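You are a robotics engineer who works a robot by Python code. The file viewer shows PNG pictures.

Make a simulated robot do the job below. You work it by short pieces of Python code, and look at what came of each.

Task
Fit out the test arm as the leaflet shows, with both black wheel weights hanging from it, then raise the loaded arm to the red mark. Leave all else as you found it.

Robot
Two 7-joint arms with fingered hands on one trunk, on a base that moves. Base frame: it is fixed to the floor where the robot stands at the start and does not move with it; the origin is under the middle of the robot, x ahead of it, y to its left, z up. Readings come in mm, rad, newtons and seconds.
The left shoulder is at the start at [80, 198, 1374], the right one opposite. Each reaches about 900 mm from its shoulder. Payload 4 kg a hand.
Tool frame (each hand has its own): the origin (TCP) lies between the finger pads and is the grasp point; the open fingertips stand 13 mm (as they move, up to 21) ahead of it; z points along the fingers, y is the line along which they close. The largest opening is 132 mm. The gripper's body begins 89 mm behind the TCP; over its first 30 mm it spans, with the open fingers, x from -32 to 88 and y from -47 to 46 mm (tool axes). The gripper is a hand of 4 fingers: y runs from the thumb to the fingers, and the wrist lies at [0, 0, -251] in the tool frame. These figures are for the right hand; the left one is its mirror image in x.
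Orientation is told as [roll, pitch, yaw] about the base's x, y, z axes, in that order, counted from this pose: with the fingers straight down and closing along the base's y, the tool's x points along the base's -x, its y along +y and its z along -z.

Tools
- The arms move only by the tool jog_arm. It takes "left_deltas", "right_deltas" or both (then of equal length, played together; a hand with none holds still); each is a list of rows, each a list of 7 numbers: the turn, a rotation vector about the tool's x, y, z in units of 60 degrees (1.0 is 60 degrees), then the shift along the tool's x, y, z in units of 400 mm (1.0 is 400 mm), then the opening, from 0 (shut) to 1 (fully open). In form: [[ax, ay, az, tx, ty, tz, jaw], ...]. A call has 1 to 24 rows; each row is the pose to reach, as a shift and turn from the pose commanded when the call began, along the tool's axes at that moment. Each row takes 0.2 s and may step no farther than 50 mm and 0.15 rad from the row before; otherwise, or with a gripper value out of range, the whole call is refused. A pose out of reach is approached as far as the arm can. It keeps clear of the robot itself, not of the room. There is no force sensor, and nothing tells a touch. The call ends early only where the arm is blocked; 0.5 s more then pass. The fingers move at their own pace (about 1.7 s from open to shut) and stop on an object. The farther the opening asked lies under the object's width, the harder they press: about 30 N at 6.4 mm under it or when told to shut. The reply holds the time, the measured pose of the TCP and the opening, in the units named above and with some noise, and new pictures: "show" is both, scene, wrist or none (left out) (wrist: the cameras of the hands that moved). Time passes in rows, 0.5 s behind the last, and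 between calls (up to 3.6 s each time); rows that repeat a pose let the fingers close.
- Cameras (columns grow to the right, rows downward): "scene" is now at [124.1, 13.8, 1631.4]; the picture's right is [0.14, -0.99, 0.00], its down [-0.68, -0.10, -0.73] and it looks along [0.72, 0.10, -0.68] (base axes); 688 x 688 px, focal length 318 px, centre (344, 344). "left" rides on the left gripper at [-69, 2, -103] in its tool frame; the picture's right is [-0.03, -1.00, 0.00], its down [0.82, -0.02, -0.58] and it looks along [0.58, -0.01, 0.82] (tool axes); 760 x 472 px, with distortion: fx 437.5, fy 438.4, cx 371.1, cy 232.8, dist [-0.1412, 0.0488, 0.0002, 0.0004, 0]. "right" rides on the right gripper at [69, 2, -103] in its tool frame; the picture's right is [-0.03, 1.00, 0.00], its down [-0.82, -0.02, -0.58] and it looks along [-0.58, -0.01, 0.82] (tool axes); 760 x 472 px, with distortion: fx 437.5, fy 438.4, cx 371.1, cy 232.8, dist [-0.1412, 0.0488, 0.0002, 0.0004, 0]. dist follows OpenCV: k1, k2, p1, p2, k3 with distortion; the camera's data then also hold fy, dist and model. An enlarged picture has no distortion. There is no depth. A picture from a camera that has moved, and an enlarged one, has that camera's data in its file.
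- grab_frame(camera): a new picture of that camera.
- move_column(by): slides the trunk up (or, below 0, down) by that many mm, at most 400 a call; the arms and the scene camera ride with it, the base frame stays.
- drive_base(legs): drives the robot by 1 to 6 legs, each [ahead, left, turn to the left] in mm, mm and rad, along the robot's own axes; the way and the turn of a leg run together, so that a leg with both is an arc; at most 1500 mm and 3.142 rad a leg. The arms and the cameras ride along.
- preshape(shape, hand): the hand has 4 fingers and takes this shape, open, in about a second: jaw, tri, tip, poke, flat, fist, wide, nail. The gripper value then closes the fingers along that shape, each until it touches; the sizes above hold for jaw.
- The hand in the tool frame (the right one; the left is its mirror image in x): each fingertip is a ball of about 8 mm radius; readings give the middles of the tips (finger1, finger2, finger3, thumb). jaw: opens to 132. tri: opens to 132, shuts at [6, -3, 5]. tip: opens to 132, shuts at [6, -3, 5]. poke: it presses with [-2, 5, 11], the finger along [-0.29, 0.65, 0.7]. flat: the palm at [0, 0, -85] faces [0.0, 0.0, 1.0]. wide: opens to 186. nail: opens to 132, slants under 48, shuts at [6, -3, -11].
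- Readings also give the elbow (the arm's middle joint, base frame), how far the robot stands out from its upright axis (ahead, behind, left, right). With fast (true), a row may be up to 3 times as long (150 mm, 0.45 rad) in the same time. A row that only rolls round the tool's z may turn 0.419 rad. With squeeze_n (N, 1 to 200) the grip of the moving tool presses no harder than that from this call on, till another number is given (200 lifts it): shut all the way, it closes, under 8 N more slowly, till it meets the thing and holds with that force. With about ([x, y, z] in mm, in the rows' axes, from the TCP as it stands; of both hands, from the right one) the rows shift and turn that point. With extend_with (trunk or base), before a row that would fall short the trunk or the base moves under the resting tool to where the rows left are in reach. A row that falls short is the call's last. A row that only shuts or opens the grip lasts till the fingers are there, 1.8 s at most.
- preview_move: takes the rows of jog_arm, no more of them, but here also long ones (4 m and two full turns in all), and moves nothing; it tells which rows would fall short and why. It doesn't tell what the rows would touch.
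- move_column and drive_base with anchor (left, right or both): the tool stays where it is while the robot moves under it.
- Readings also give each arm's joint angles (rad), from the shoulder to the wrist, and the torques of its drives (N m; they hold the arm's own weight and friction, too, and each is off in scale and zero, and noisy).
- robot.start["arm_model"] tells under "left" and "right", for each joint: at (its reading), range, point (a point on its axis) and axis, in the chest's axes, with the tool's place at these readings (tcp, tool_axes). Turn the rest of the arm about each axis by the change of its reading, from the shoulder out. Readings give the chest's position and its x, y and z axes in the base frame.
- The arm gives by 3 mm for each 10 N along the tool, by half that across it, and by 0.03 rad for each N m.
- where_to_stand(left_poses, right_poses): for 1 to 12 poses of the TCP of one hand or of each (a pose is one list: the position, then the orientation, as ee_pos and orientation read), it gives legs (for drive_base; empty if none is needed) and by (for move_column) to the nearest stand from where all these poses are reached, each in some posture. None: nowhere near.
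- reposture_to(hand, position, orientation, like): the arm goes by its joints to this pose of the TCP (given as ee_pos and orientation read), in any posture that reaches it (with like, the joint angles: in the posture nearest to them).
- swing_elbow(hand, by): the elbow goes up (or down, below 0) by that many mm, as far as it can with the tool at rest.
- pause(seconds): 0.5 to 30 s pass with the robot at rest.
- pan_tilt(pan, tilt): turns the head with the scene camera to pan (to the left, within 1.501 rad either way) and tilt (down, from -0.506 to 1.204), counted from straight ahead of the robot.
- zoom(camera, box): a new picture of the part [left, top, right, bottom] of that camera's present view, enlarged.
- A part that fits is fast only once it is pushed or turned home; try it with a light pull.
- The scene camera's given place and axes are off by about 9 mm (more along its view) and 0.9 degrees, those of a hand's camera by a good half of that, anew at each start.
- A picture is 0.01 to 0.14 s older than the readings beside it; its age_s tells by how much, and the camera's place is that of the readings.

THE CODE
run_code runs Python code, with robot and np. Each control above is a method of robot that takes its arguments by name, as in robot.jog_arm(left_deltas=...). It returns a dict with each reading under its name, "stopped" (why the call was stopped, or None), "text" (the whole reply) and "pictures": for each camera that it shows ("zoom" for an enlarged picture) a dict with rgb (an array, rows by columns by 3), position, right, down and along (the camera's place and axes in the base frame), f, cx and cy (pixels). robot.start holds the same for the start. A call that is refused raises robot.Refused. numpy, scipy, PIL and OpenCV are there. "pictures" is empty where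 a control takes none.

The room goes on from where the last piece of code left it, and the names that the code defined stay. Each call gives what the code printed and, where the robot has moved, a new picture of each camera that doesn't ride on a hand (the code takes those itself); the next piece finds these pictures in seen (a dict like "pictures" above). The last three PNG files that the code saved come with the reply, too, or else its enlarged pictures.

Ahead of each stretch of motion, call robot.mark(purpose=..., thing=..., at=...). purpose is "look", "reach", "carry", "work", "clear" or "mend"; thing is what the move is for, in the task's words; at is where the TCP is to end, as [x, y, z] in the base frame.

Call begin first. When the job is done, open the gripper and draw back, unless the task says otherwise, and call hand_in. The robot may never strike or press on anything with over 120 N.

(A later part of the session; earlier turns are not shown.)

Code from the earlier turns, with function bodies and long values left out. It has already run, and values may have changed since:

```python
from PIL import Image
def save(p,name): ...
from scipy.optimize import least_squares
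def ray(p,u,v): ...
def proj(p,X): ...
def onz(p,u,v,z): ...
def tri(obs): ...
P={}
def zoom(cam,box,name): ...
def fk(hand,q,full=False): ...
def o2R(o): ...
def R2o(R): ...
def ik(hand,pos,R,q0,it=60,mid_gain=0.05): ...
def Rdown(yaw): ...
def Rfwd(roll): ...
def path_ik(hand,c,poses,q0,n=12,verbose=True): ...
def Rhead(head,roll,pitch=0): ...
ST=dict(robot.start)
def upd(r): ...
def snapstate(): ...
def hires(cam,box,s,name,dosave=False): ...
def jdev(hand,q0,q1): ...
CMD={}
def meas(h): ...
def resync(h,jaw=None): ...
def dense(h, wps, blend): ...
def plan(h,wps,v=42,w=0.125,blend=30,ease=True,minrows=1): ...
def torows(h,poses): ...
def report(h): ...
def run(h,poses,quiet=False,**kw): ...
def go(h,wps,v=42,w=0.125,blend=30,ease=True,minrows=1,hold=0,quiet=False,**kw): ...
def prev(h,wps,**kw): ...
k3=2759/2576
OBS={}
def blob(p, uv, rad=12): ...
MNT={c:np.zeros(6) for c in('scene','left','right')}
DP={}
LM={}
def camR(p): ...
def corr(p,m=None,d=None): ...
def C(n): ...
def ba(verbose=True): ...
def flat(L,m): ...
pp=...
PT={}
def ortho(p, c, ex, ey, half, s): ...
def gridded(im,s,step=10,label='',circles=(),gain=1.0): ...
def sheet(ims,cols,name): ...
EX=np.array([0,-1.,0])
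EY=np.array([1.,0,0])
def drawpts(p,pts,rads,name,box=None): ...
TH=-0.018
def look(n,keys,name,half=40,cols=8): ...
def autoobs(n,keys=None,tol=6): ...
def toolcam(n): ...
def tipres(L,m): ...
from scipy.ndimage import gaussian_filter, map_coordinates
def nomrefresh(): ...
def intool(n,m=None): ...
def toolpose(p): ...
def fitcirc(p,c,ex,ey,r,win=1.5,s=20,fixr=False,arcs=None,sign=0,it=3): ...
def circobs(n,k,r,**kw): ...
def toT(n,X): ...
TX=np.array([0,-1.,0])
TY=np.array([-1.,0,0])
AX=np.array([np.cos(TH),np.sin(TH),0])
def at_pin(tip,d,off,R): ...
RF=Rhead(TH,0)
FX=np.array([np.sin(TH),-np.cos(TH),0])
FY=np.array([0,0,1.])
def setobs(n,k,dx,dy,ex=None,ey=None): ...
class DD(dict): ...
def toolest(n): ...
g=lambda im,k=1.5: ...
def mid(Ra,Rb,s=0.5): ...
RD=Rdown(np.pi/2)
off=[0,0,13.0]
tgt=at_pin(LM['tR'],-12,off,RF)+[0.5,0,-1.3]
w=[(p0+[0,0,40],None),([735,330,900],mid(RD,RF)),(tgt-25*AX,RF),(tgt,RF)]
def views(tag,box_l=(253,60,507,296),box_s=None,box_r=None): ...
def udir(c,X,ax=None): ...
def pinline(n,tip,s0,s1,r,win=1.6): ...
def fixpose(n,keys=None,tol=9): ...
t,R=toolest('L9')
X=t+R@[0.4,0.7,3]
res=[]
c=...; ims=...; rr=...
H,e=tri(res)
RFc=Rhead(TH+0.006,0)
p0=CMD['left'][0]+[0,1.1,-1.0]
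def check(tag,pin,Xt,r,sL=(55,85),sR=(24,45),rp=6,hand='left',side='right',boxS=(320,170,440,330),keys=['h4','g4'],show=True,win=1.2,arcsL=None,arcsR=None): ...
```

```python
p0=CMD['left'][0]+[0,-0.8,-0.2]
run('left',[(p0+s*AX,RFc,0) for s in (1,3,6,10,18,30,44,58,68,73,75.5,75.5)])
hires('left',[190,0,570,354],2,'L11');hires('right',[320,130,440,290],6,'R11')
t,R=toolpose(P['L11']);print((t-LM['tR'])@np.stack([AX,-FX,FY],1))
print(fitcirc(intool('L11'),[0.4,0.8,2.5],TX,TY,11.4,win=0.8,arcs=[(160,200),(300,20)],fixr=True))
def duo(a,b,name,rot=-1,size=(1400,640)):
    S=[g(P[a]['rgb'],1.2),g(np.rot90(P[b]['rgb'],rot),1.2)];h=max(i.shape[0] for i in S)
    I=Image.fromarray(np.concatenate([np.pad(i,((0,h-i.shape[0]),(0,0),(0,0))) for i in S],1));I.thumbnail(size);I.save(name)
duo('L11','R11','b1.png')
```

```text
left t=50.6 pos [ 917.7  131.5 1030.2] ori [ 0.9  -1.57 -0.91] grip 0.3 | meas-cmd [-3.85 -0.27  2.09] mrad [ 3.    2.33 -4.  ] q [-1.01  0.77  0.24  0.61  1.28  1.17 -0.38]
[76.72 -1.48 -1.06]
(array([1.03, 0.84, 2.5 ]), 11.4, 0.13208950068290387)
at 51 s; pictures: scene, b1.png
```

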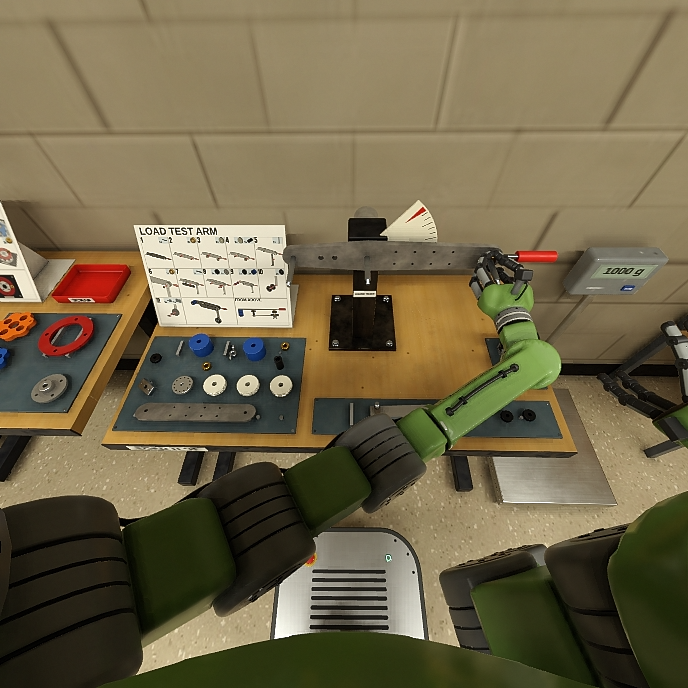

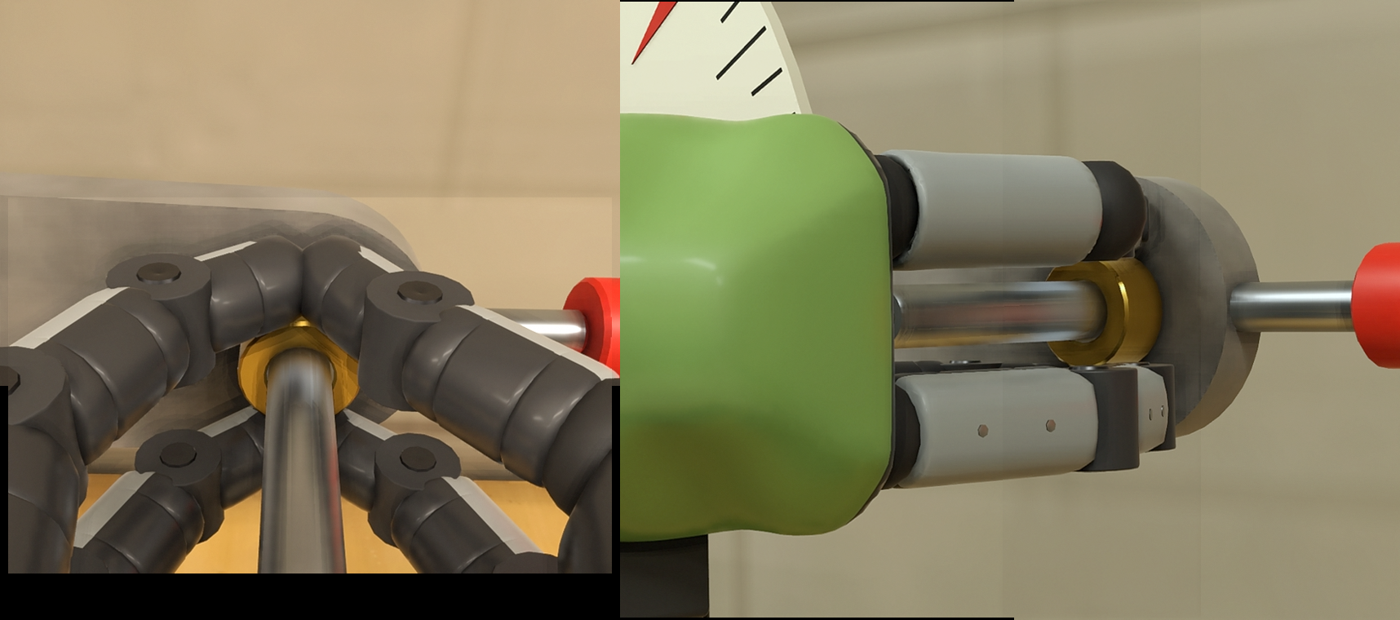

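```python
def onplane(c,u,v,p0,nrm):
    o,d=ray(c,u,v);return o+d*((np.array(p0)-o)@nrm)/(d@nrm)
for n,uv in [('L6',(98,333)),('L6',(617,361)),('L4',(195,333)),('L4',(511,361)),('L4',(-5,465))]:
    print(n,onplane(intool(n),*uv,[-28.5,0,0],np.array([1.,0,0])))
rl=dict(P['L1']);rl.update(f=437.5,fy=438.4,cx=371.1,cy=232.8,dist=np.array([-0.1412,0.0488,0.0002,0.0004,0]));P['tmp']=rl
for uv in [(196,166),(91,247),(541,183)]: print('open42',onplane(intool('tmp'),*uv,[-28.5,0,0],np.array([1.,0,0])))
del P['tmp']
for k,(a,b) in pp.items():
    PT[k]=tri([(C('S1'),a[0]+.5,a[1]+.5),(C('S3'),(b[0]+.5)*k3,(b[1]+.5)*k3)])[0]
print({k:np.round(v,1).tolist() for k,v in PT.items()})
cB=fitcirc(C('S3'),onz(C('S3'),*proj(C('S3'),PT['bushB']),717),EX,EY,12,arcs=[(10,170)],fixr=True)[0];print(cB)
robot.mark(purpose='clear',thing='brass bush on the right pin',at=[815,133,1030])
p0=CMD['left'][0]
run('left',[(p0-1*AX,RFc,0.17)],quiet=True)
RB=Rdown(0.4)
robot.mark(purpose='reach',thing='second brass bush (step 2)',at=[float(cB[0]),float(cB[1]),720])
w=[(p0-125*AX,RFc,0.17),([770,520,920],mid(RFc,RB,0.55),0.16),([cB[0]-10,cB[1]-15,820],RB,0.16),([cB[0],cB[1],770],RB,0.16)]
poses=plan('left',w,v=48,blend=25);print(len(poses))
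r=prev('left',w,v=48,blend=25)
```

```text
L6 [-28.5   33.93 -13.92]
L6 [-28.5  -26.78 -18.09]
L4 [-28.5   22.66 -13.33]
L4 [-28.5  -14.32 -18.68]
L4 [-28.5   36.28 -41.27]
open42 [-28.5   42.06 -15.5 ]
open42 [-28.5   50.64 -46.09]
open42 [-28.5  -34.38 -20.01]
{'bushA': [926.1, 618.9, 717.9], 'bushB': [858.0, 835.1, 717.3], 'bushC': [709.1, 488.7, 718.6], 'sleeve': [861.3, 627.4, 746.5], 'w1': [795.4, 794.3, 724.6], 'w2': [791.8, 702.6, 728.7], 'w3': [789.7, 612.5, 729.7], 'blue1': [921.5, 862.5, 746.1], 'blue2': [906.6, 702.3, 746.5], 'wing': [900.2, 767.8, 717.0], 'perf': [794.6, 882.3, 723.5], 'nut3': [883.1, 988.3, 721.2], 'rect': [789.2, 981.7, 721.1], 'plR': [715.6, 696.9, 719.0], 'nutL': [705.2, 33.2, 722.9], 'nutR': [709.0, -23.6, 720.5], 'htip': [716.7, 363.3, 769.6], 'wh1': [824.7, -43.2, 761.2], 'wh2': [903.0, -44.8, 757.2]}
[857.89 835.7  717.  ]
20
20 rows; every row is in reach
left fingertips at the last pose, as now bent (base frame): [[870.0, 857.0, 768.0], [837.0, 844.0, 767.0], [849.0, 815.0, 767.0], [884.0, 827.0, 768.0]]
at 51 s; pictures: scene
```

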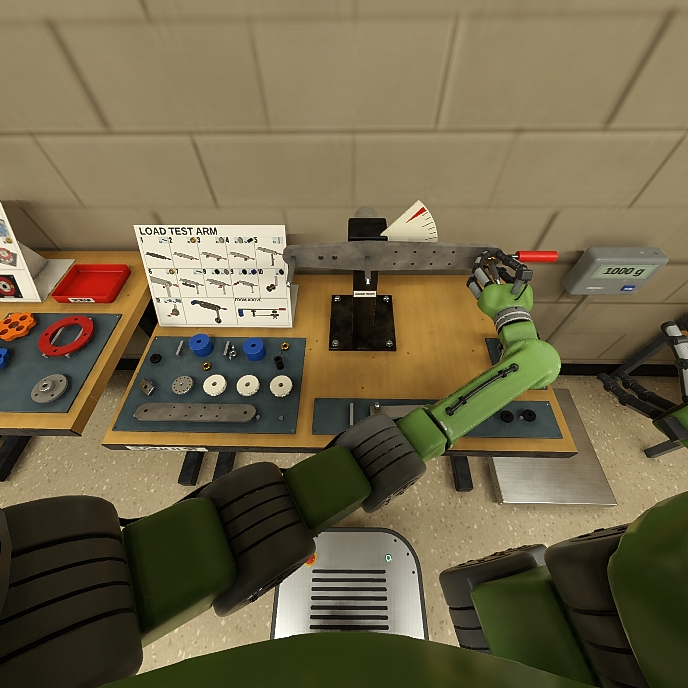

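```python
ZM=707.3
def handpts(h,j):
    y=8+66*j;sx=-1 if h=='left' else 1;L=[]
    for x in(-18,18):
        for s,dd,zz in((1,16-12*j,-14),(-1,9-7*j,-18)):
            tip=np.array([x,s*y,5]);dip=np.array([x,s*(y+dd),zz]);pip=np.array([x,s*min(y+29-30*j,74),-44]);base=np.array([x,s*32,-89])
            L+=[(tip,8,'tip'),((tip+dip)/2,8.5,'dist'),(dip,10.5,'dip'),((dip+pip)/2,10,'mid'),(pip,12,'pip'),((pip+base)/2,12,'prox')]
    for x in(-12,12):
        for yy in(-27,0,27):
            for z in(-108,-135): L.append((np.array([x,yy,z]),21,'palm'))
    for yy in(-8,8): L.append((np.array([sx*71,yy,-108]),19,'cam'))
    L+=[(np.array([sx*45,0,-130]),12,'cam'),(np.array([0,0,-170]),36,'neck'),(np.array([0,0,-205]),42,'neck'),(np.array([0,0,-251]),55,'wrist')]
    return np.array([l[0] for l in L]),np.array([l[1] for l in L],float),[l[2] for l in L]
def dcap(X,a,b,r):
    a=np.array(a,float);b=np.array(b,float);u=np.clip((X-a)@(b-a)/((b-a)@(b-a)),0,1);return np.linalg.norm(X-a-u[:,None]*(b-a),axis=1)-r
def dcyl(X,c,ax,r,h0,h1):
    v=X-np.array(c);s=v@np.array(ax);q=np.linalg.norm(v-s[:,None]*np.array(ax),axis=1)-r;z=np.maximum(h0-s,s-h1)
    return np.hypot(np.maximum(q,0),np.maximum(z,0))+np.minimum(np.maximum(q,z),0)
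def dbox(X,lo,hi):
    q=np.maximum(np.array(lo)-X,X-np.array(hi));return np.linalg.norm(np.maximum(q,0),axis=1)+np.minimum(q.max(1),0)
UP=[0,0,1.]
OB={}
for k,l in(('tL',87),('tM',82),('tR',91)): OB['pin'+k[1]]=(lambda X,k=k,l=l:dcyl(X,LM[k],AX,6,0,l))
OB['arm']=lambda X:np.maximum(dcap(X*[0,1,1],[0,551,1030.5],[0,131,1030.5],27),np.maximum(936+0.018*(X[:,1]-391)-X[:,0],X[:,0]-950-0.018*(X[:,1]-391)))
OB['post']=lambda X:np.minimum(dbox(X,[955,358,700],[1020,424,1075]),dbox(X,[910,295,700],[1120,485,715]))
OB['handle']=lambda X:dcap(X,[936,80,1030.5],[935,0,1030.5],12)
OB['table']=lambda X:dbox(X,[625,-125,660],[1260,1050,ZM])
OB['leaflet']=lambda X:np.maximum((X-np.array([1005,0,702]))@np.array([-0.866,0,0.5]),np.maximum(X[:,2]-965,600-X[:,1]))
for k,r in dict(bushA=12,bushB=12,sleeve=10.5,w1=29,w2=29,w3=29,blue1=29,blue2=29,perf=27,nut3=14.5,nutL=14.5,nutR=14.5,rect=24,htip=8).items():
    OB[k]=(lambda X,k=k,r=r:dcyl(X,PT[k],UP,r,ZM-PT[k][2],0))
OB['wing']=lambda X:dbox(X,PT['wing']+[-25,-10,-10],PT['wing']+[25,10,10])
for k in('wh1','wh2'): OB[k]=(lambda X,k=k:dcyl(X,PT[k],AX,50,0,14))
def clear(h,poses,skip=(),top=4):
    res={}
    pl=[poses[0]]
    for a,b in zip(poses[:-1],poses[1:]): pl+=[(a[0]*(1-s)+b[0]*s,mid(a[1],b[1],s),a[2]*(1-s)+b[2]*s) for s in(1/3,2/3,1)]
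    for i,(p,R,j) in enumerate(pl):
        pts,rad,nm=handpts(h,j);X=p+pts@R.T
        for k,f in OB.items():
            if k in skip: continue
            d=f(X)-rad;m=d.argmin()
            if k not in res or d[m]<res[k][0]: res[k]=(d[m],nm[m],i/3)
    print('clearance:',['%s %.0f (%s, row %.0f)'%(k,*v) for k,v in sorted(res.items(),key=lambda kv:kv[1][0])[:top]])
    return min(v[0] for v in res.values())
clear('left',poses,top=6);clear('left',[(np.array([cB[0],cB[1],720.3]),RB,0.16)],top=5)
poses=plan('left',[(p0-8*AX,RFc,0.17)],minrows=1)+poses[1:]
run('left',poses)
hires('left',[190,0,570,354],2,'L12',True)
hires('right',[320,130,440,290],6,'R12');hires('scene',[330,215,565,330],6,'S12')
c,rr,e=fitcirc(C('L12'),cB,EX,EY,6.6);print(c,rr,e,toolpose(P['L12'])[0])
```

```text
clearance: ['pinR 9 (tip, row 1)', 'arm 21 (tip, row 0)', 'blue1 24 (tip, row 19)', 'handle 30 (tip, row 0)', 'w1 41 (tip, row 19)', 'perf 41 (tip, row 19)']
clearance: ['table 0 (tip, row 0)', 'bushB 5 (tip, row 0)', 'perf 7 (dip, row 0)', 'blue1 17 (tip, row 0)', 'w1 19 (tip, row 0)']
Traceback (most recent call last):
  File "code48", line 48, in <module>
    run('left',poses)
    ~~~^^^^^^^^^^^^^^
  File "code18", line 50, in run
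    r=upd(robot.jog_arm(**{h+'_deltas':torows(h,ch)},**kw))
          ~~~~~~~~~~~~~^^^^^^^^^^^^^^^^^^^^^^^^^^^^^^^^^^^
Refused: row 2 steps farther than a row can; nothing moved
at 51 s; pictures: scene
```

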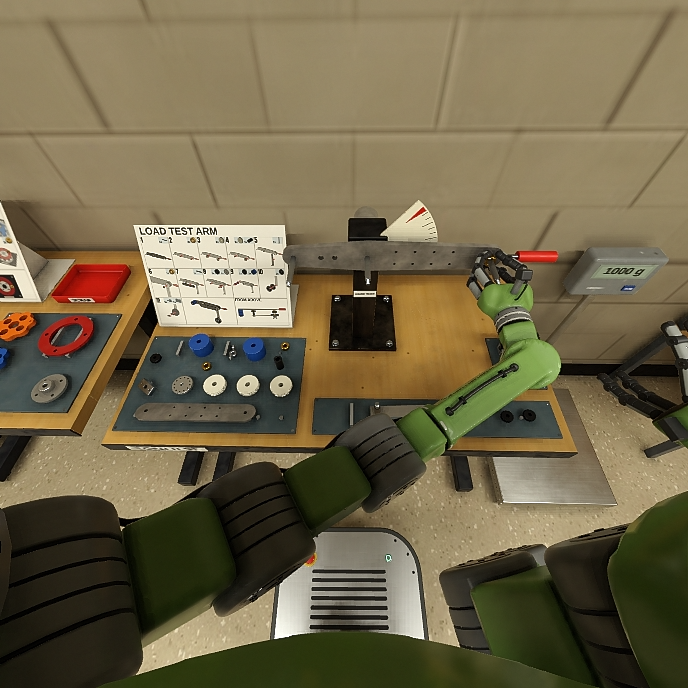

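```python
poses=plan('left',w,v=46,blend=20);poses=[(p0-8*AX,RFc,0.17)]+poses
clear('left',poses,top=3);run('left',poses)
hires('left',[190,0,570,354],2,'L12')
hires('right',[320,130,440,290],6,'R12')
c,rr,e=fitcirc(C('L12'),cB,EX,EY,6.6);print(c,rr,e,toolpose(P['L12'])[0])
duo('L12','R12','b1.png')
```

```text
clearance: ['arm 5 (tip, row 0)', 'pinR 10 (tip, row 2)', 'handle 20 (tip, row 0)']
left t=56.9 pos [862.  835.6 770.8] ori [-0.01  0.    0.4 ] grip 20.6 | meas-cmd [ 4.11 -0.1   0.8 ] mrad [-5.53 -2.33 -1.  ] q [ 0.38  0.45  0.62  0.6   2.46  2.05 -2.24]
[857.6  836.28 717.  ] 6.896013012550543 0.024793810422385043 [862.34 834.45 771.47]
at 57 s; pictures: scene, b1.png
```

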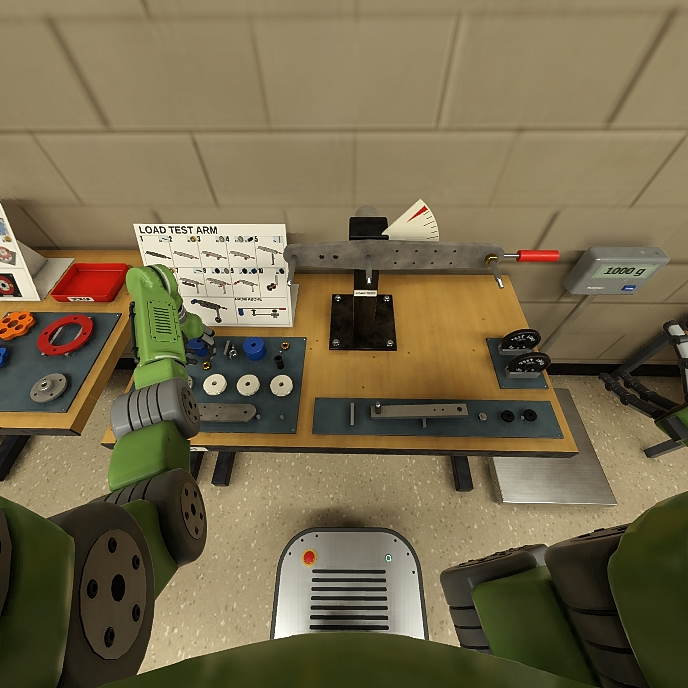

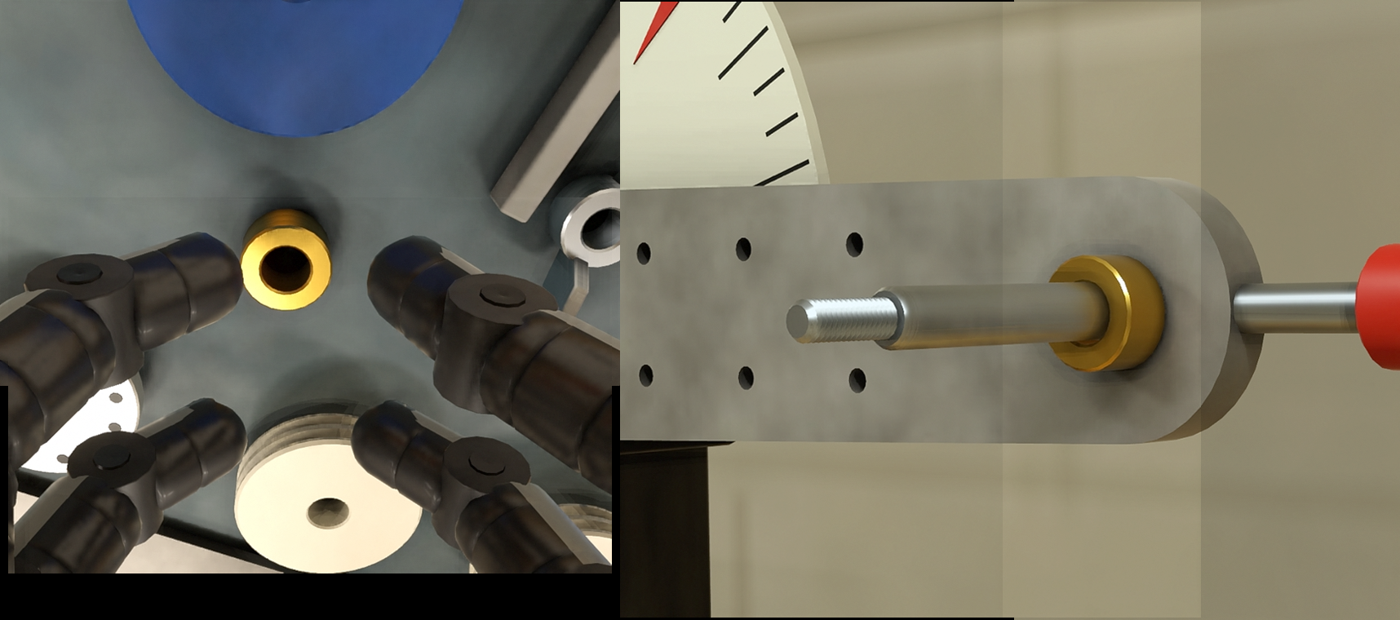

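```python
def toolnow(n):
    t,R=toolpose(P[n]);return 0.6*t+0.4*np.array(P[n]['st'][P[n]['cam']+'_ee_pos']),R
t=toolpose(P['L12'])[0];p0,R,j=CMD['left']
pg=np.r_[p0[:2]+(c[:2]-t[:2]),717.0]
run('left',[(np.r_[pg[:2],z],R,j) for z in (758,740,727,720,717)])
hires('left',[253,130,507,288],3,'L13');print('in tool',fitcirc(intool('L13'),[0,0,3],TX,TY,6.6,win=2.5),toolpose(P['L13'])[0])
run('left',[(pg+[0,0,0.7],R,0.0)]*4,squeeze_n=15);print(ST['left_fingertips'])
robot.mark(purpose='carry',thing='second brass bush onto the middle pin (step 2)',at=[923,391,1030])
run('left',[(pg+[0,0,z],R,0.0) for z in (6,14,24)])
hires('left',[253,130,507,288],3,'L14');print('in tool',fitcirc(intool('L14'),[0.3,0.7,2.5],TX,TY,6.6,win=1.2))
sheet([P['L13']['rgb'],P['L14']['rgb']],2,'b1.png')
```

```text
left t=58.3 pos [856.5 837.8 721.4] ori [-0.01  0.    0.4 ] grip 20.9 | meas-cmd [3.34 0.28 4.4 ] mrad [-5.53 -2.34  1.  ] q [ 0.39  0.48  0.48  0.58  2.55  1.88 -2.16]
in tool (array([-0.46, -0.13,  3.  ]), np.float64(6.926734983107174), 0.018018944560719233) [856.55 836.7  719.84]
left t=59.6 pos [856.4 837.9 721.1] ori [-0.01 -0.01  0.4 ] grip 0.0 | meas-cmd [3.24 0.38 3.4 ] mrad [-2.66 -6.55 -0.01] q [ 0.39  0.47  0.49  0.59  2.55  1.88 -2.16]
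[[-17.9, 7.0, 5.4], [18.4, 5.6, 5.2], [18.2, -4.6, 5.0], [-18.5, -3.6, 4.8]]
left t=60.7 pos [855.2 837.5 742.3] ori [-0.01  0.    0.4 ] grip 0.0 | meas-cmd [ 2.04 -0.02  1.3 ] mrad [-5.53 -2.34  0.  ] q [ 0.39  0.44  0.56  0.61  2.5   1.96 -2.21]
in tool (array([0.6 , 1.09, 2.5 ]), np.float64(6.9362765072531305), 0.019040279150210893)
at 61 s; pictures: scene, b1.png
```

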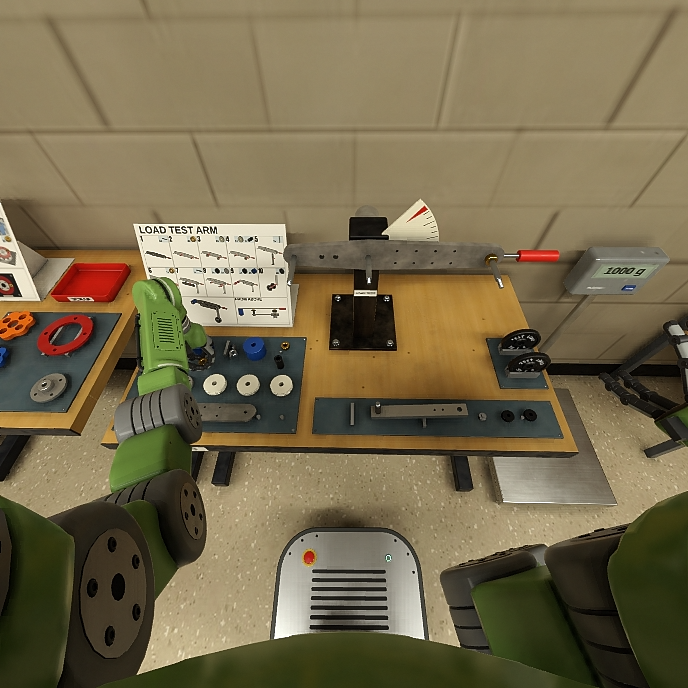

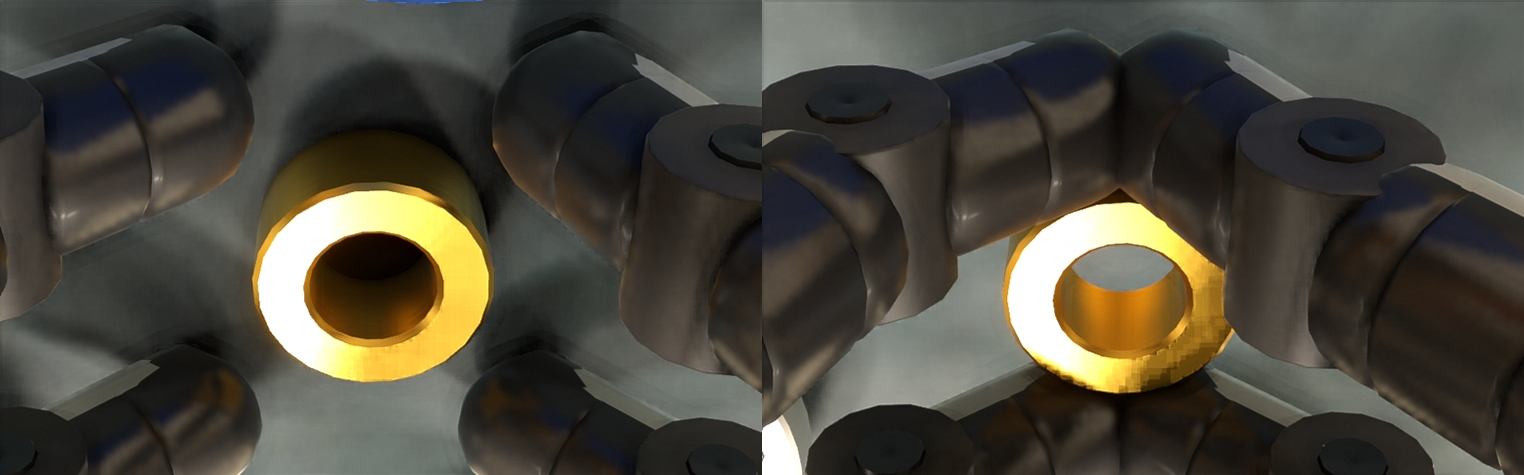

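```python
hires('right',[320,250,440,472],6,'R15');autoobs('R15',['h1','h2','h3','h4','g1','g2','g3','g4'])
hires('scene',[275,215,505,330],6,'S15');autoobs('S15',['h1','h2','h3','h4','g1','g2','g3','g4','b1','b2'])
ims=[]
for k in['tM','tL']:
    for n in ['R15','R4','R3','S15','S4','S3']:
        ims.append(gridded(ortho(C(n),LM[k],FX,FY,6,20),20,step=2,label=n+k,circles=[2.8],gain=1.2))
sheet(ims,6,'b1.png')
```

```text
R15 ['h1', 'h2', 'h3', 'g1', 'g2', 'g3']
S15 ['h1', 'h2', 'h3', 'h4', 'g1', 'g2', 'g3', 'g4', 'b1', 'b2']
at 61 s; pictures: b1.png
```

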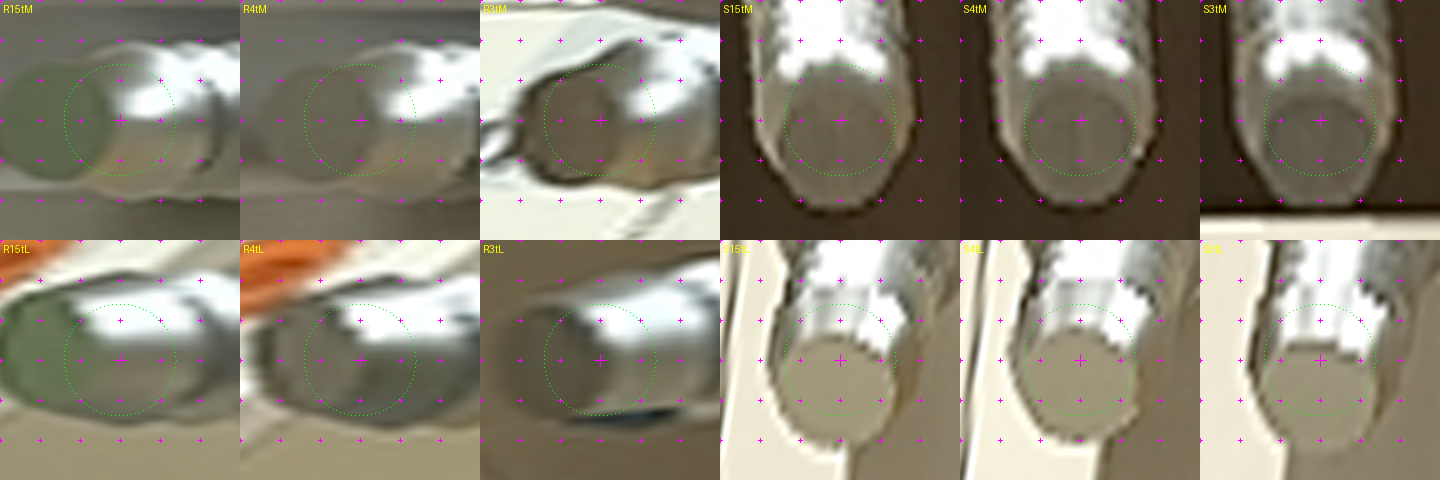

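```python
for k,D in {'tM':{'R15':(-3.2,-.1),'R4':(-1.9,-.15),'R3':(-1.5,-.4),'S15':(-.25,-1.4),'S4':(-.1,-1.35),'S3':(0,-1.6)},'tL':{'R15':(-3.7,.5),'R4':(-2.7,.15),'R3':(-2.6,-.1),'S15':(-.25,-1.6),'S4':(-.1,-1.35),'S3':(-.15,-1.85)}}.items():
    for n,d in D.items(): setobs(n,k,*d)
    del OBS[('S1',k)]
nomrefresh();sd=ba(False);print(MNT)
for k in ['tL','tM','tR','h1','h4','b1','k4','fBL']: print(k,LM[k],sd[k])
def sface(k): return (np.mean([LM[q] for q in['h1','h2','h3','h4','g1','g2','g3','g4']],0)-LM[k])@AX
print([sface(k) for k in('tL','tM','tR')], np.polyfit([LM[q][1] for q in['h1','h2','h3','h4','g1','g2','g3','g4','b1','b2']],[LM[q][0] for q in['h1','h2','h3','h4','g1','g2','g3','g4','b1','b2']],1))
RFc=Rhead(TH+0.004,0)
tgt=at_pin(LM['tM'],-8,[0.5,1.0,13],RF)+[0.5,0,-1.5]
p0,R0_,_=CMD['left']
w=[(p0+[0,0,45],None),([790,620,900],mid(R0_,RF,0.5)),(tgt-35*AX,RFc),(tgt,RFc)]
poses=plan('left',w);clear('left',poses);r=prev('left',w)
if 'every row is in reach' in r['text']:
    go('left',w,hold=1)
    check('16','tM',[0.5,1.0,2.5],6.6,sL=(55,78),sR=(20,60),boxS=(320,300,440,430),keys=['h1','g1','b2'])
```

```text
{'scene': array([  0.79,  -6.06,  -7.24,  -3.53, -11.2 ,   5.7 ]), 'left': array([-2.41, -2.75, -2.09,  5.12,  7.19,  1.41]), 'right': array([-1.93, -1.65, -5.23, -2.89, -4.01, -1.73])}
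tL [ 850.95  551.62 1030.72] [0.69 0.62 0.82]
tM [ 853.23  391.83 1030.73] [0.56 0.5  0.64]
tR [ 840.63  132.55 1030.76] [0.49 0.42 0.5 ]
h1 [ 934.89  330.47 1046.59] [0.57 0.49 0.61]
h4 [ 932.82  210.64 1046.52] [0.53 0.46 0.54]
b1 [ 937.63  490.22 1030.54] [0.71 0.59 0.77]
k4 [795.18 393.45 700.88] [0.51 0.48 0.68]
fBL [755.3  515.88 707.45] [0.44 0.46 0.64]
[np.float64(87.93158486766113), np.float64(82.77411881202181), np.float64(90.70737117732183)] [  0.02 929.15]
clearance: ['pinM 12 (tip, row 15)', 'blue1 20 (tip, row 0)', 'bushB 31 (tip, row 0)', 'w1 32 (tip, row 0)']
16 rows; every row is in reach
left fingertips at the last pose, as now bent (base frame): [[837.0, 398.0, 1050.0], [836.0, 397.0, 1014.0], [836.0, 386.0, 1014.0], [837.0, 387.0, 1051.0]]
left t=65.4 pos [ 833.3  390.9 1032.6] ori [ 2.66 -1.57 -2.68] grip 0.0 | meas-cmd [ 0.59 -0.31  2.87] mrad [ 1.26 -2.5  -7.  ] q [-0.81 -0.31  0.64  1.72  1.72  1.04 -0.91]
H16 ['h1', 'g1']
  pose fix H16 [ 0.76 -0.61 -0.26  0.46  0.48  0.02] res [ 0.14 -0.03  0.04 -0.13]
H16 r 6.89 e 0.05 hole-pin -1.62 (pin 0.32 r 6.05) u [ 0.02  1.   -0.03] rel [-19.09  -1.27   1.05]
V16 r 6.59 e 0.12 hole-pin 1.85 (pin -1.18 r 6.00) u [0.   0.01 1.  ] rel [-19.09  -1.82   0.69]
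tool [ 831.59  389.54 1032.21] rel [-21.59  -2.68   1.48] axis [-3.48  3.34]
tri rel [-18.78  -1.26   0.75] [0.08 0.08] in tool [0.74 1.42 2.8 ]
at 65 s; pictures: scene, c16.png
```

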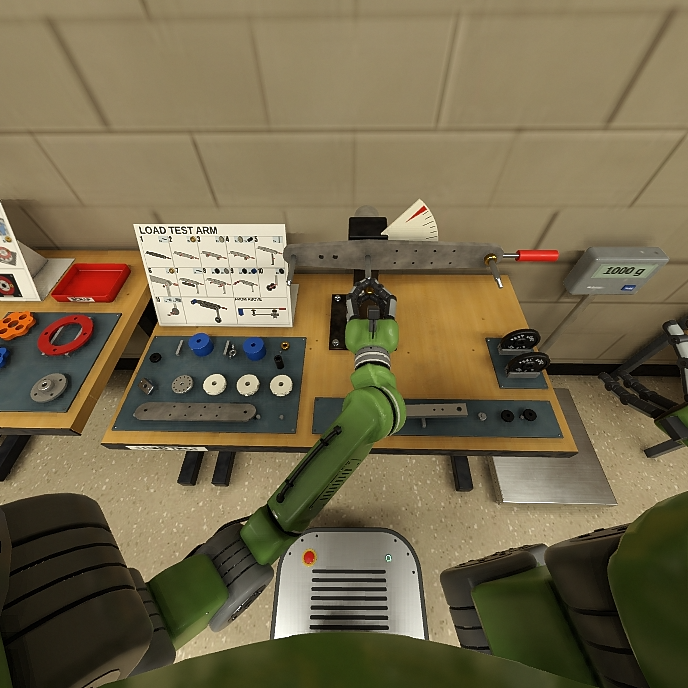

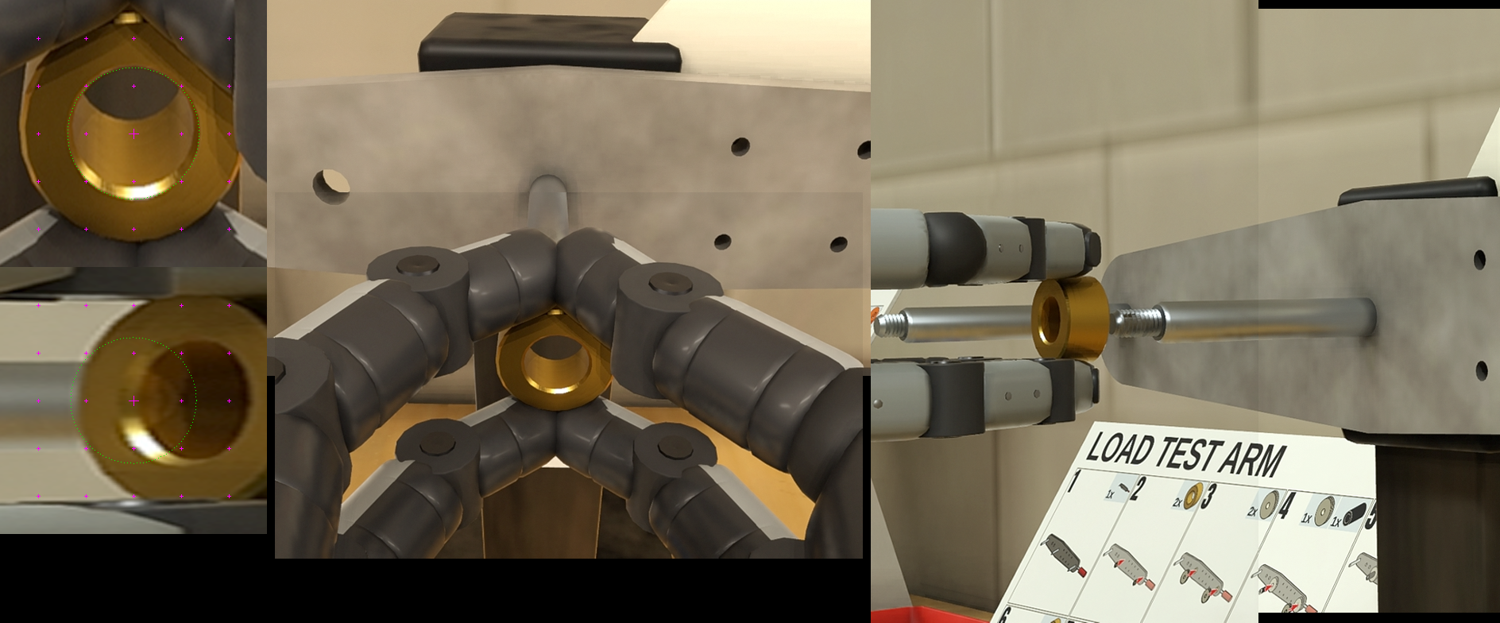

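```python
def findcirc(c,X,ex,ey,r,rng=7,s=6):
    half=r+rng+2;im=gaussian_filter(np.sqrt(ortho(c,X,ex,ey,half,s).astype(float)),(1,1,0))
    gy,gx=np.gradient(im,axis=(0,1));ang=np.radians(np.arange(0,360,8));o=np.arange(-rng,rng+.01,1/3)
    DX,DY=np.meshgrid(o,o);best=None
    for rr in(r-0.35,r+0.35):
        U=np.round((half+DX[...,None]+rr*np.cos(ang))*s-.5).astype(int);V=np.round((half-DY[...,None]-rr*np.sin(ang))*s-.5).astype(int)
        gr=np.linalg.norm(gx[V,U]*np.cos(ang)[:,None]-gy[V,U]*np.sin(ang)[:,None],axis=-1)
        sc=np.sqrt(gr).mean(-1);i=np.unravel_index(sc.argmax(),sc.shape)
        if best is None or sc[i]>best[0]: best=(sc[i],DX[i],DY[i])
    return np.array(X)+best[1]*np.array(ex)+best[2]*np.array(ey)
HK=['h1','h2','h3','h4','g1','g2','g3','g4']
def check(tag,pin,Xt,r,sL=(55,85),sR=(24,45),rp=6,hand='left',side='right',boxS=(320,170,440,330),keys=HK,show=True,win=1.0,arcsL=None,arcsR=None,rng=(2.5,7),rS=None):
    nL,nR='H'+tag,'V'+tag
    hires(hand,[190,0,570,354],2,nL)
    fixpose(nL,keys);t,R=toolest(nL);X=t+R@np.array(Xt)
    res=[];ims=[];out=[]
    lst=[(nL,sL,arcsL,rng[0],r)]
    if side:
        hires(side,list(boxS),6,nR);fixpose(nR,HK,12);lst.append((nR,sR,arcsR,rng[1],rS or r))
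    for n,ss,arcs,rg,r_ in lst:
        c=findcirc(C(n),X,FX,FY,r_,rg)
        c,rr,e=fitcirc(C(n),c,FX,FY,r_,win=win,arcs=arcs);d,pr,u,im=pinline(n,LM[pin],*ss,rp)
        out.append((c-LM[pin])@u-d)
        print(n,'r %.2f e %.2f'%(rr,e),'HOLE-PIN %.2f'%out[-1],'(pin %.2f r %.2f)'%(d,pr),'u',u,'rel',(c-LM[pin])@np.stack([AX,-FX,FY],1));res.append((C(n),*proj(C(n),c)))
        ims.append(gridded(ortho(C(n),c,FX,FY,14,12),12,step=5,circles=[rr],gain=1.3))
    print('tool',t,'rel',(t-LM[pin])@np.stack([AX,-FX,FY],1),'axis',1000*R[:,2]@np.stack([-FX,FY],1))
    if side:
        H,e=tri(res);print('tri rel',(H-LM[pin])@np.stack([AX,-FX,FY],1),e,'in tool',R.T@(H-t))
    if show:
        a=np.concatenate(ims,0);b=[g(P[nL]['rgb'],1.2)]
        if side: b.append(g(np.rot90(P[nR]['rgb'],-1 if side=='right' else 1),1.2))
        S=[a]+b;h=max(i.shape[0] for i in S)
        I=Image.fromarray(np.concatenate([np.pad(i,((0,h-i.shape[0]),(0,0),(0,0))) for i in S],1));I.thumbnail((1400,600));I.save('c%s.png'%tag)
    return out
_fp=fixpose
def fixpose(n,keys=None,tol=9):
    import io,contextlib
    with contextlib.redirect_stdout(io.StringIO()) as s: _fp(n,keys,tol)
    ks=[k for (a,k) in OBS if a==n and k in LM]
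    if ks: print('  fix',n,ks,DP[n],'maxres %.1f'%max(np.linalg.norm(proj(C(n),LM[k])-OBS[(n,k)]) for k in ks))
p0=CMD['left'][0]+[0,1.3,-0.9]
run('left',[(p0+s*AX,RFc,0) for s in (3,9,15,18)])
check('17','tM',[0.6,1.2,2.7],6.6,sL=(62,78),sR=(25,65),boxS=(320,300,440,430))
```

```text
left t=66.5 pos [ 848.9  392.6 1031. ] ori [ 2.46 -1.57 -2.48] grip 0.0 | meas-cmd [-1.81  0.41  2.17] mrad [ 1.1  -1.42 -7.  ] q [-0.77 -0.27  0.64  1.68  1.75  1.   -0.91]
  fix H17 ['h1', 'g1'] [ 0.56 -0.15 -0.29  0.18  0.34  0.13] maxres 0.2
H17 r 6.30 e 0.04 HOLE-PIN 0.02 (pin 0.26 r 6.00) u [ 0.02  1.   -0.05] rel [-1.06  0.31  0.41]
V17 r 6.15 e 0.08 HOLE-PIN 0.89 (pin -1.14 r 6.00) u [0.   0.01 1.  ] rel [-1.06 -4.72 -0.21]
tool [ 849.45  390.8  1031.02] rel [-3.76 -1.1   0.29] axis [-3.77  4.02]
tri rel [ 1.04  0.14 -0.56] [0.39 0.39] in tool [0.87 1.27 4.79]
at 67 s; pictures: scene, c17.png
```

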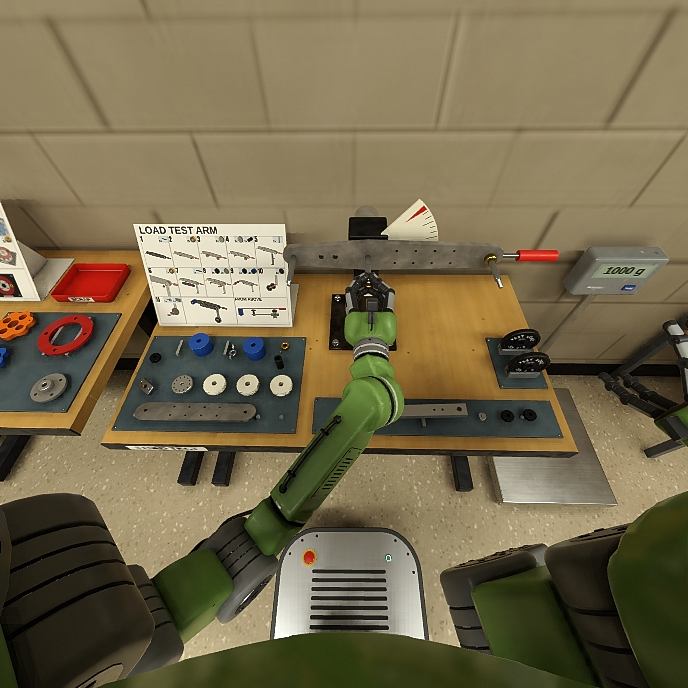

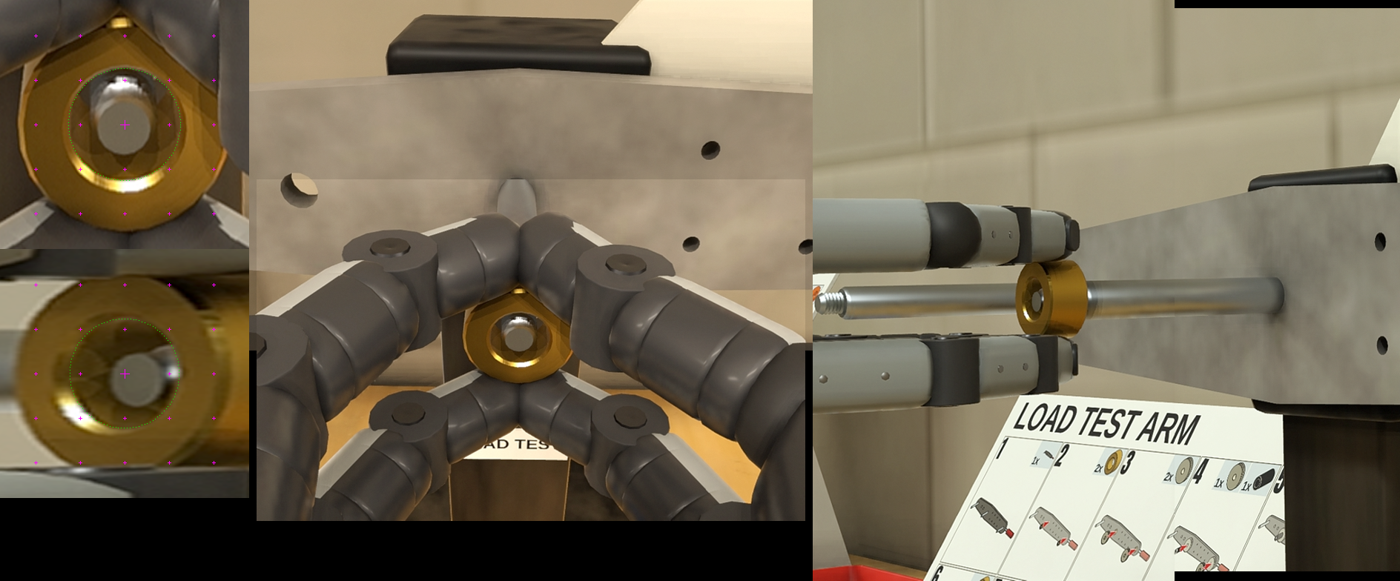

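```python
p0=CMD['left'][0]+[0,0,-0.6]
run('left',[(p0+s*AX,RFc,0) for s in (2,5,9,17,30,44,58,68,73,75,75)])
hires('left',[190,0,570,354],2,'L18');hires('right',[320,300,440,430],6,'R18')
t,R=toolpose(P['L18']);print((t-LM['tM'])@np.stack([AX,-FX,FY],1))
duo('L18','R18','b1.png',size=(1100,500))
ims=[]
for k in['w1','w2','w3','perf']:
  for n in['S1','S3']:
    r_=27 if k=='perf' else 29
    ims.append(gridded(ortho(C(n),PT[k],EX,EY,42,4.5),4.5,circles=[r_],label=k+n,gain=0.7))
sheet(ims,4,'b2.png')
```

```text
left t=69.1 pos [ 922.9  390.4 1030.2] ori [ 2.78 -1.57 -2.8 ] grip 0.0 | meas-cmd [-2.8  -0.44  1.97] mrad [ 0.94 -2.63 -8.  ] q [-0.64 -0.08  0.61  1.48  1.87  0.85 -0.89]
[69.22 -0.38 -0.48]
at 70 s; pictures: scene, b1.png, b2.png
```

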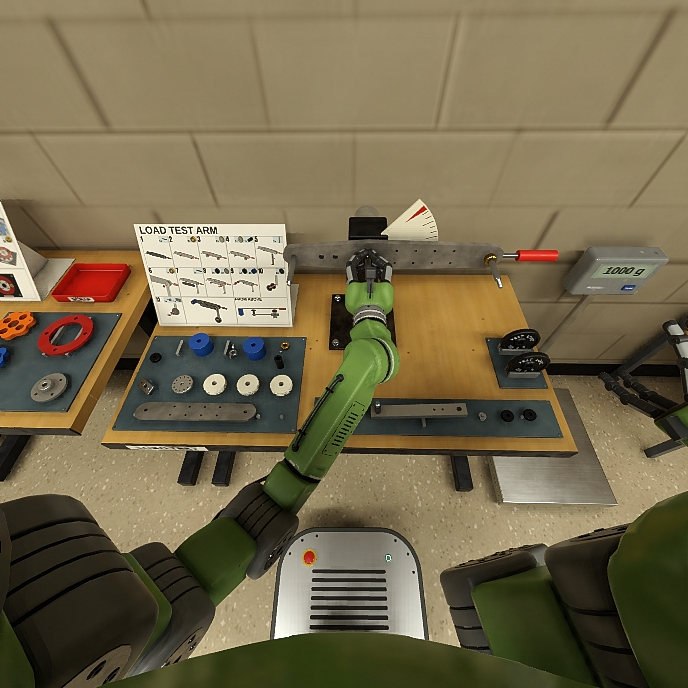

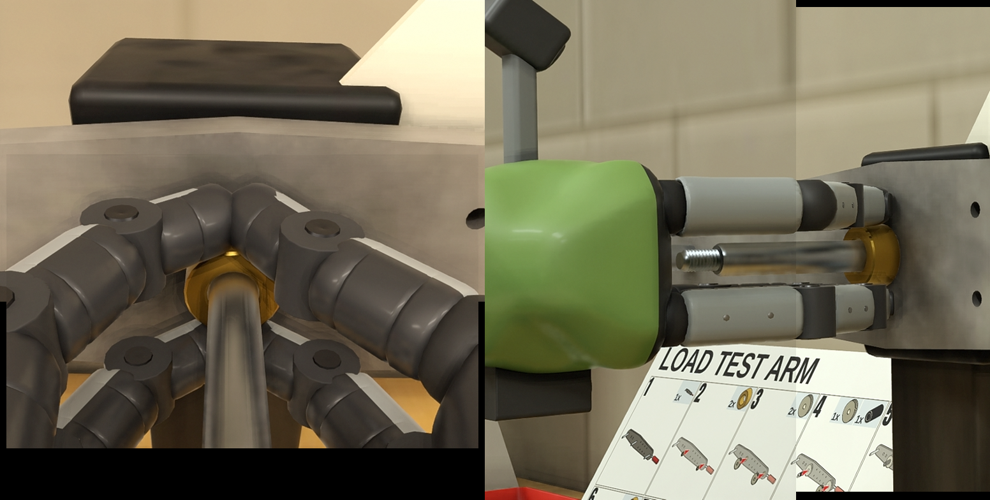

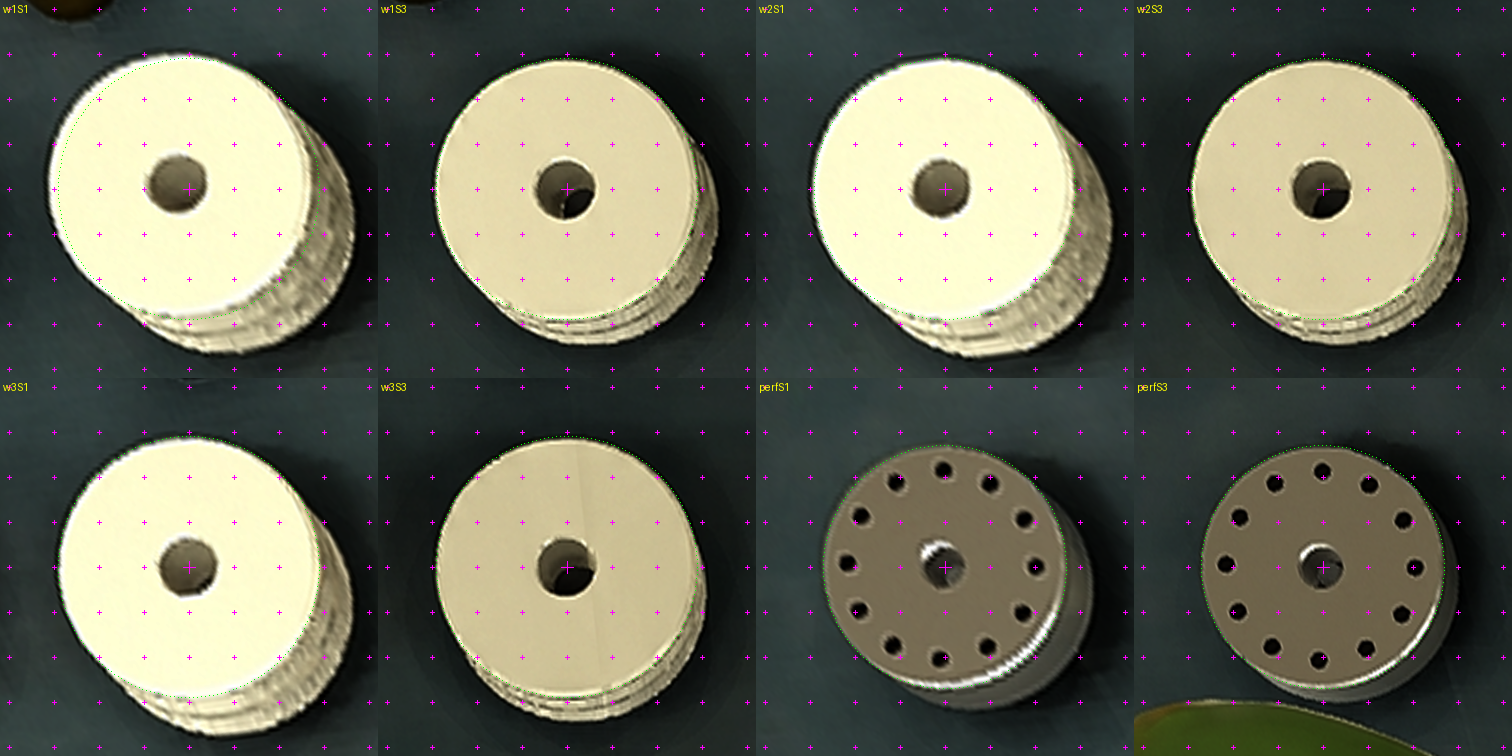

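```python
def remeasure(k,r,arcs=(10,170),z0=None):
    X=np.array(PT[k]);X=X if z0 is None else onz(C('S3'),*proj(C('S3'),X),z0)
    o=[(C(n),*proj(C(n),fitcirc(C(n),X,EX,EY,r,arcs=[a],fixr=True,win=2.5,it=4)[0])) for n,a in(('S1',(35,215)),('S3',(25,195)))]
    PT[k],e=tri(o);print(k,PT[k],e)
for k in['w1','w2','w3']: remeasure(k,29,z0=729.5)
for k in['blue1','blue2']: remeasure(k,29)
remeasure('perf',27);remeasure('bushA',12);remeasure('sleeve',10.5)
del OB['bushB']
STACK={'tL':0,'tM':10,'tR':10}
def release(h,jaw,thing,back=110,ax=None,n=1):
    ax=AX if ax is None else ax
    p0,R,_=CMD[h];robot.mark(purpose='clear',thing=thing,at=[float(x) for x in p0-back*ax])
    run(h,[(p0-0.7*ax,R,jaw)]*n,quiet=True)
def travel(h,back,vias,X,Rg,jaw,thing,hover=45,skip=(),minclear=4,ax=None,side=None):
    ax=AX if ax is None else ax
    p0,R,j=CMD[h];X=np.array(X,float);up=-Rg[:,2]
    w=[(p0-back*ax,R,j)]+[(np.array(v,float),mid(R,Rg,s),jaw) for v,s in vias]+[(X+up*(hover+40)+(0 if side is None else np.array(side)),Rg,jaw),(X+up*hover,Rg,jaw)]
    poses=[(p0-6*ax,R,j)]+plan(h,w,v=46,blend=20)
    m=clear(h,poses[1:],skip=skip);r=prev(h,w,v=46,blend=20)
    assert m>=minclear and 'every row is in reach' in r['text'],'path not clear'
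    robot.mark(purpose='reach',thing=thing,at=[float(x) for x in X])
    run(h,poses)
RW=Rdown(0.25)
clear('left',[(np.r_[PT['w3'][:2],727],RW,0.47)],top=5)
release('left',0.17,'brass bush on the middle pin')
travel('left',115,[([760,520,900],0.6)],np.r_[PT['w3'][:2],727],RW,0.47,'white disc (step 3)')
hires('left',[190,0,570,354],2,'L19',True)
c,rr,e=fitcirc(C('L19'),PT['w3'],EX,EY,6.6,win=2);print(c,rr,e,fitcirc(C('L19'),c,EX,EY,29,arcs=[(230,310)],fixr=True),toolpose(P['L19'])[0])
```

```text
w1 [792.57 792.31 729.72] [0.04 0.04]
w2 [791.01 702.5  729.64] [0.02 0.02]
w3 [789.47 612.72 729.55] [0.06 0.06]
blue1 [921.26 862.12 746.43] [0.04 0.04]
blue2 [906.69 703.17 745.97] [0.09 0.09]
perf [794.2  882.1  723.81] [0.07 0.07]
bushA [925.17 619.17 718.57] [0. 0.]
sleeve [859.45 626.81 748.41] [0.01 0.01]
clearance: ['w2 4 (dip, row 0)', 'w3 6 (tip, row 0)', 'table 7 (tip, row 0)', 'pinL 42 (wrist, row 0)', 'sleeve 45 (tip, row 0)']
clearance: ['pinM 10 (tip, row 1)', 'arm 20 (tip, row 0)', 'pinL 28 (wrist, row 16)', 'w3 32 (tip, row 16)']
17 rows; every row is in reach
left fingertips at the last pose, as now bent (base frame): [[803.0, 636.0, 769.0], [768.0, 628.0, 769.0], [778.0, 589.0, 769.0], [813.0, 597.0, 769.0]]
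left t=75.0 pos [789.8 612.6 772.6] ori [-0.    0.    0.24] grip 61.0 | meas-cmd [ 0.33 -0.12  0.6 ] mrad [-0.97 -0.24 -6.  ] q [-0.05 -0.12  0.97  0.99  2.29  2.33 -2.14]
[788.11 613.02 729.55] 6.7605165741387 0.09611661009196394 (array([788.71, 613.18, 729.55]), 29, 0.019087489780257334) [789.46 611.45 774.35]
at 75 s; pictures: scene, L19.png
```

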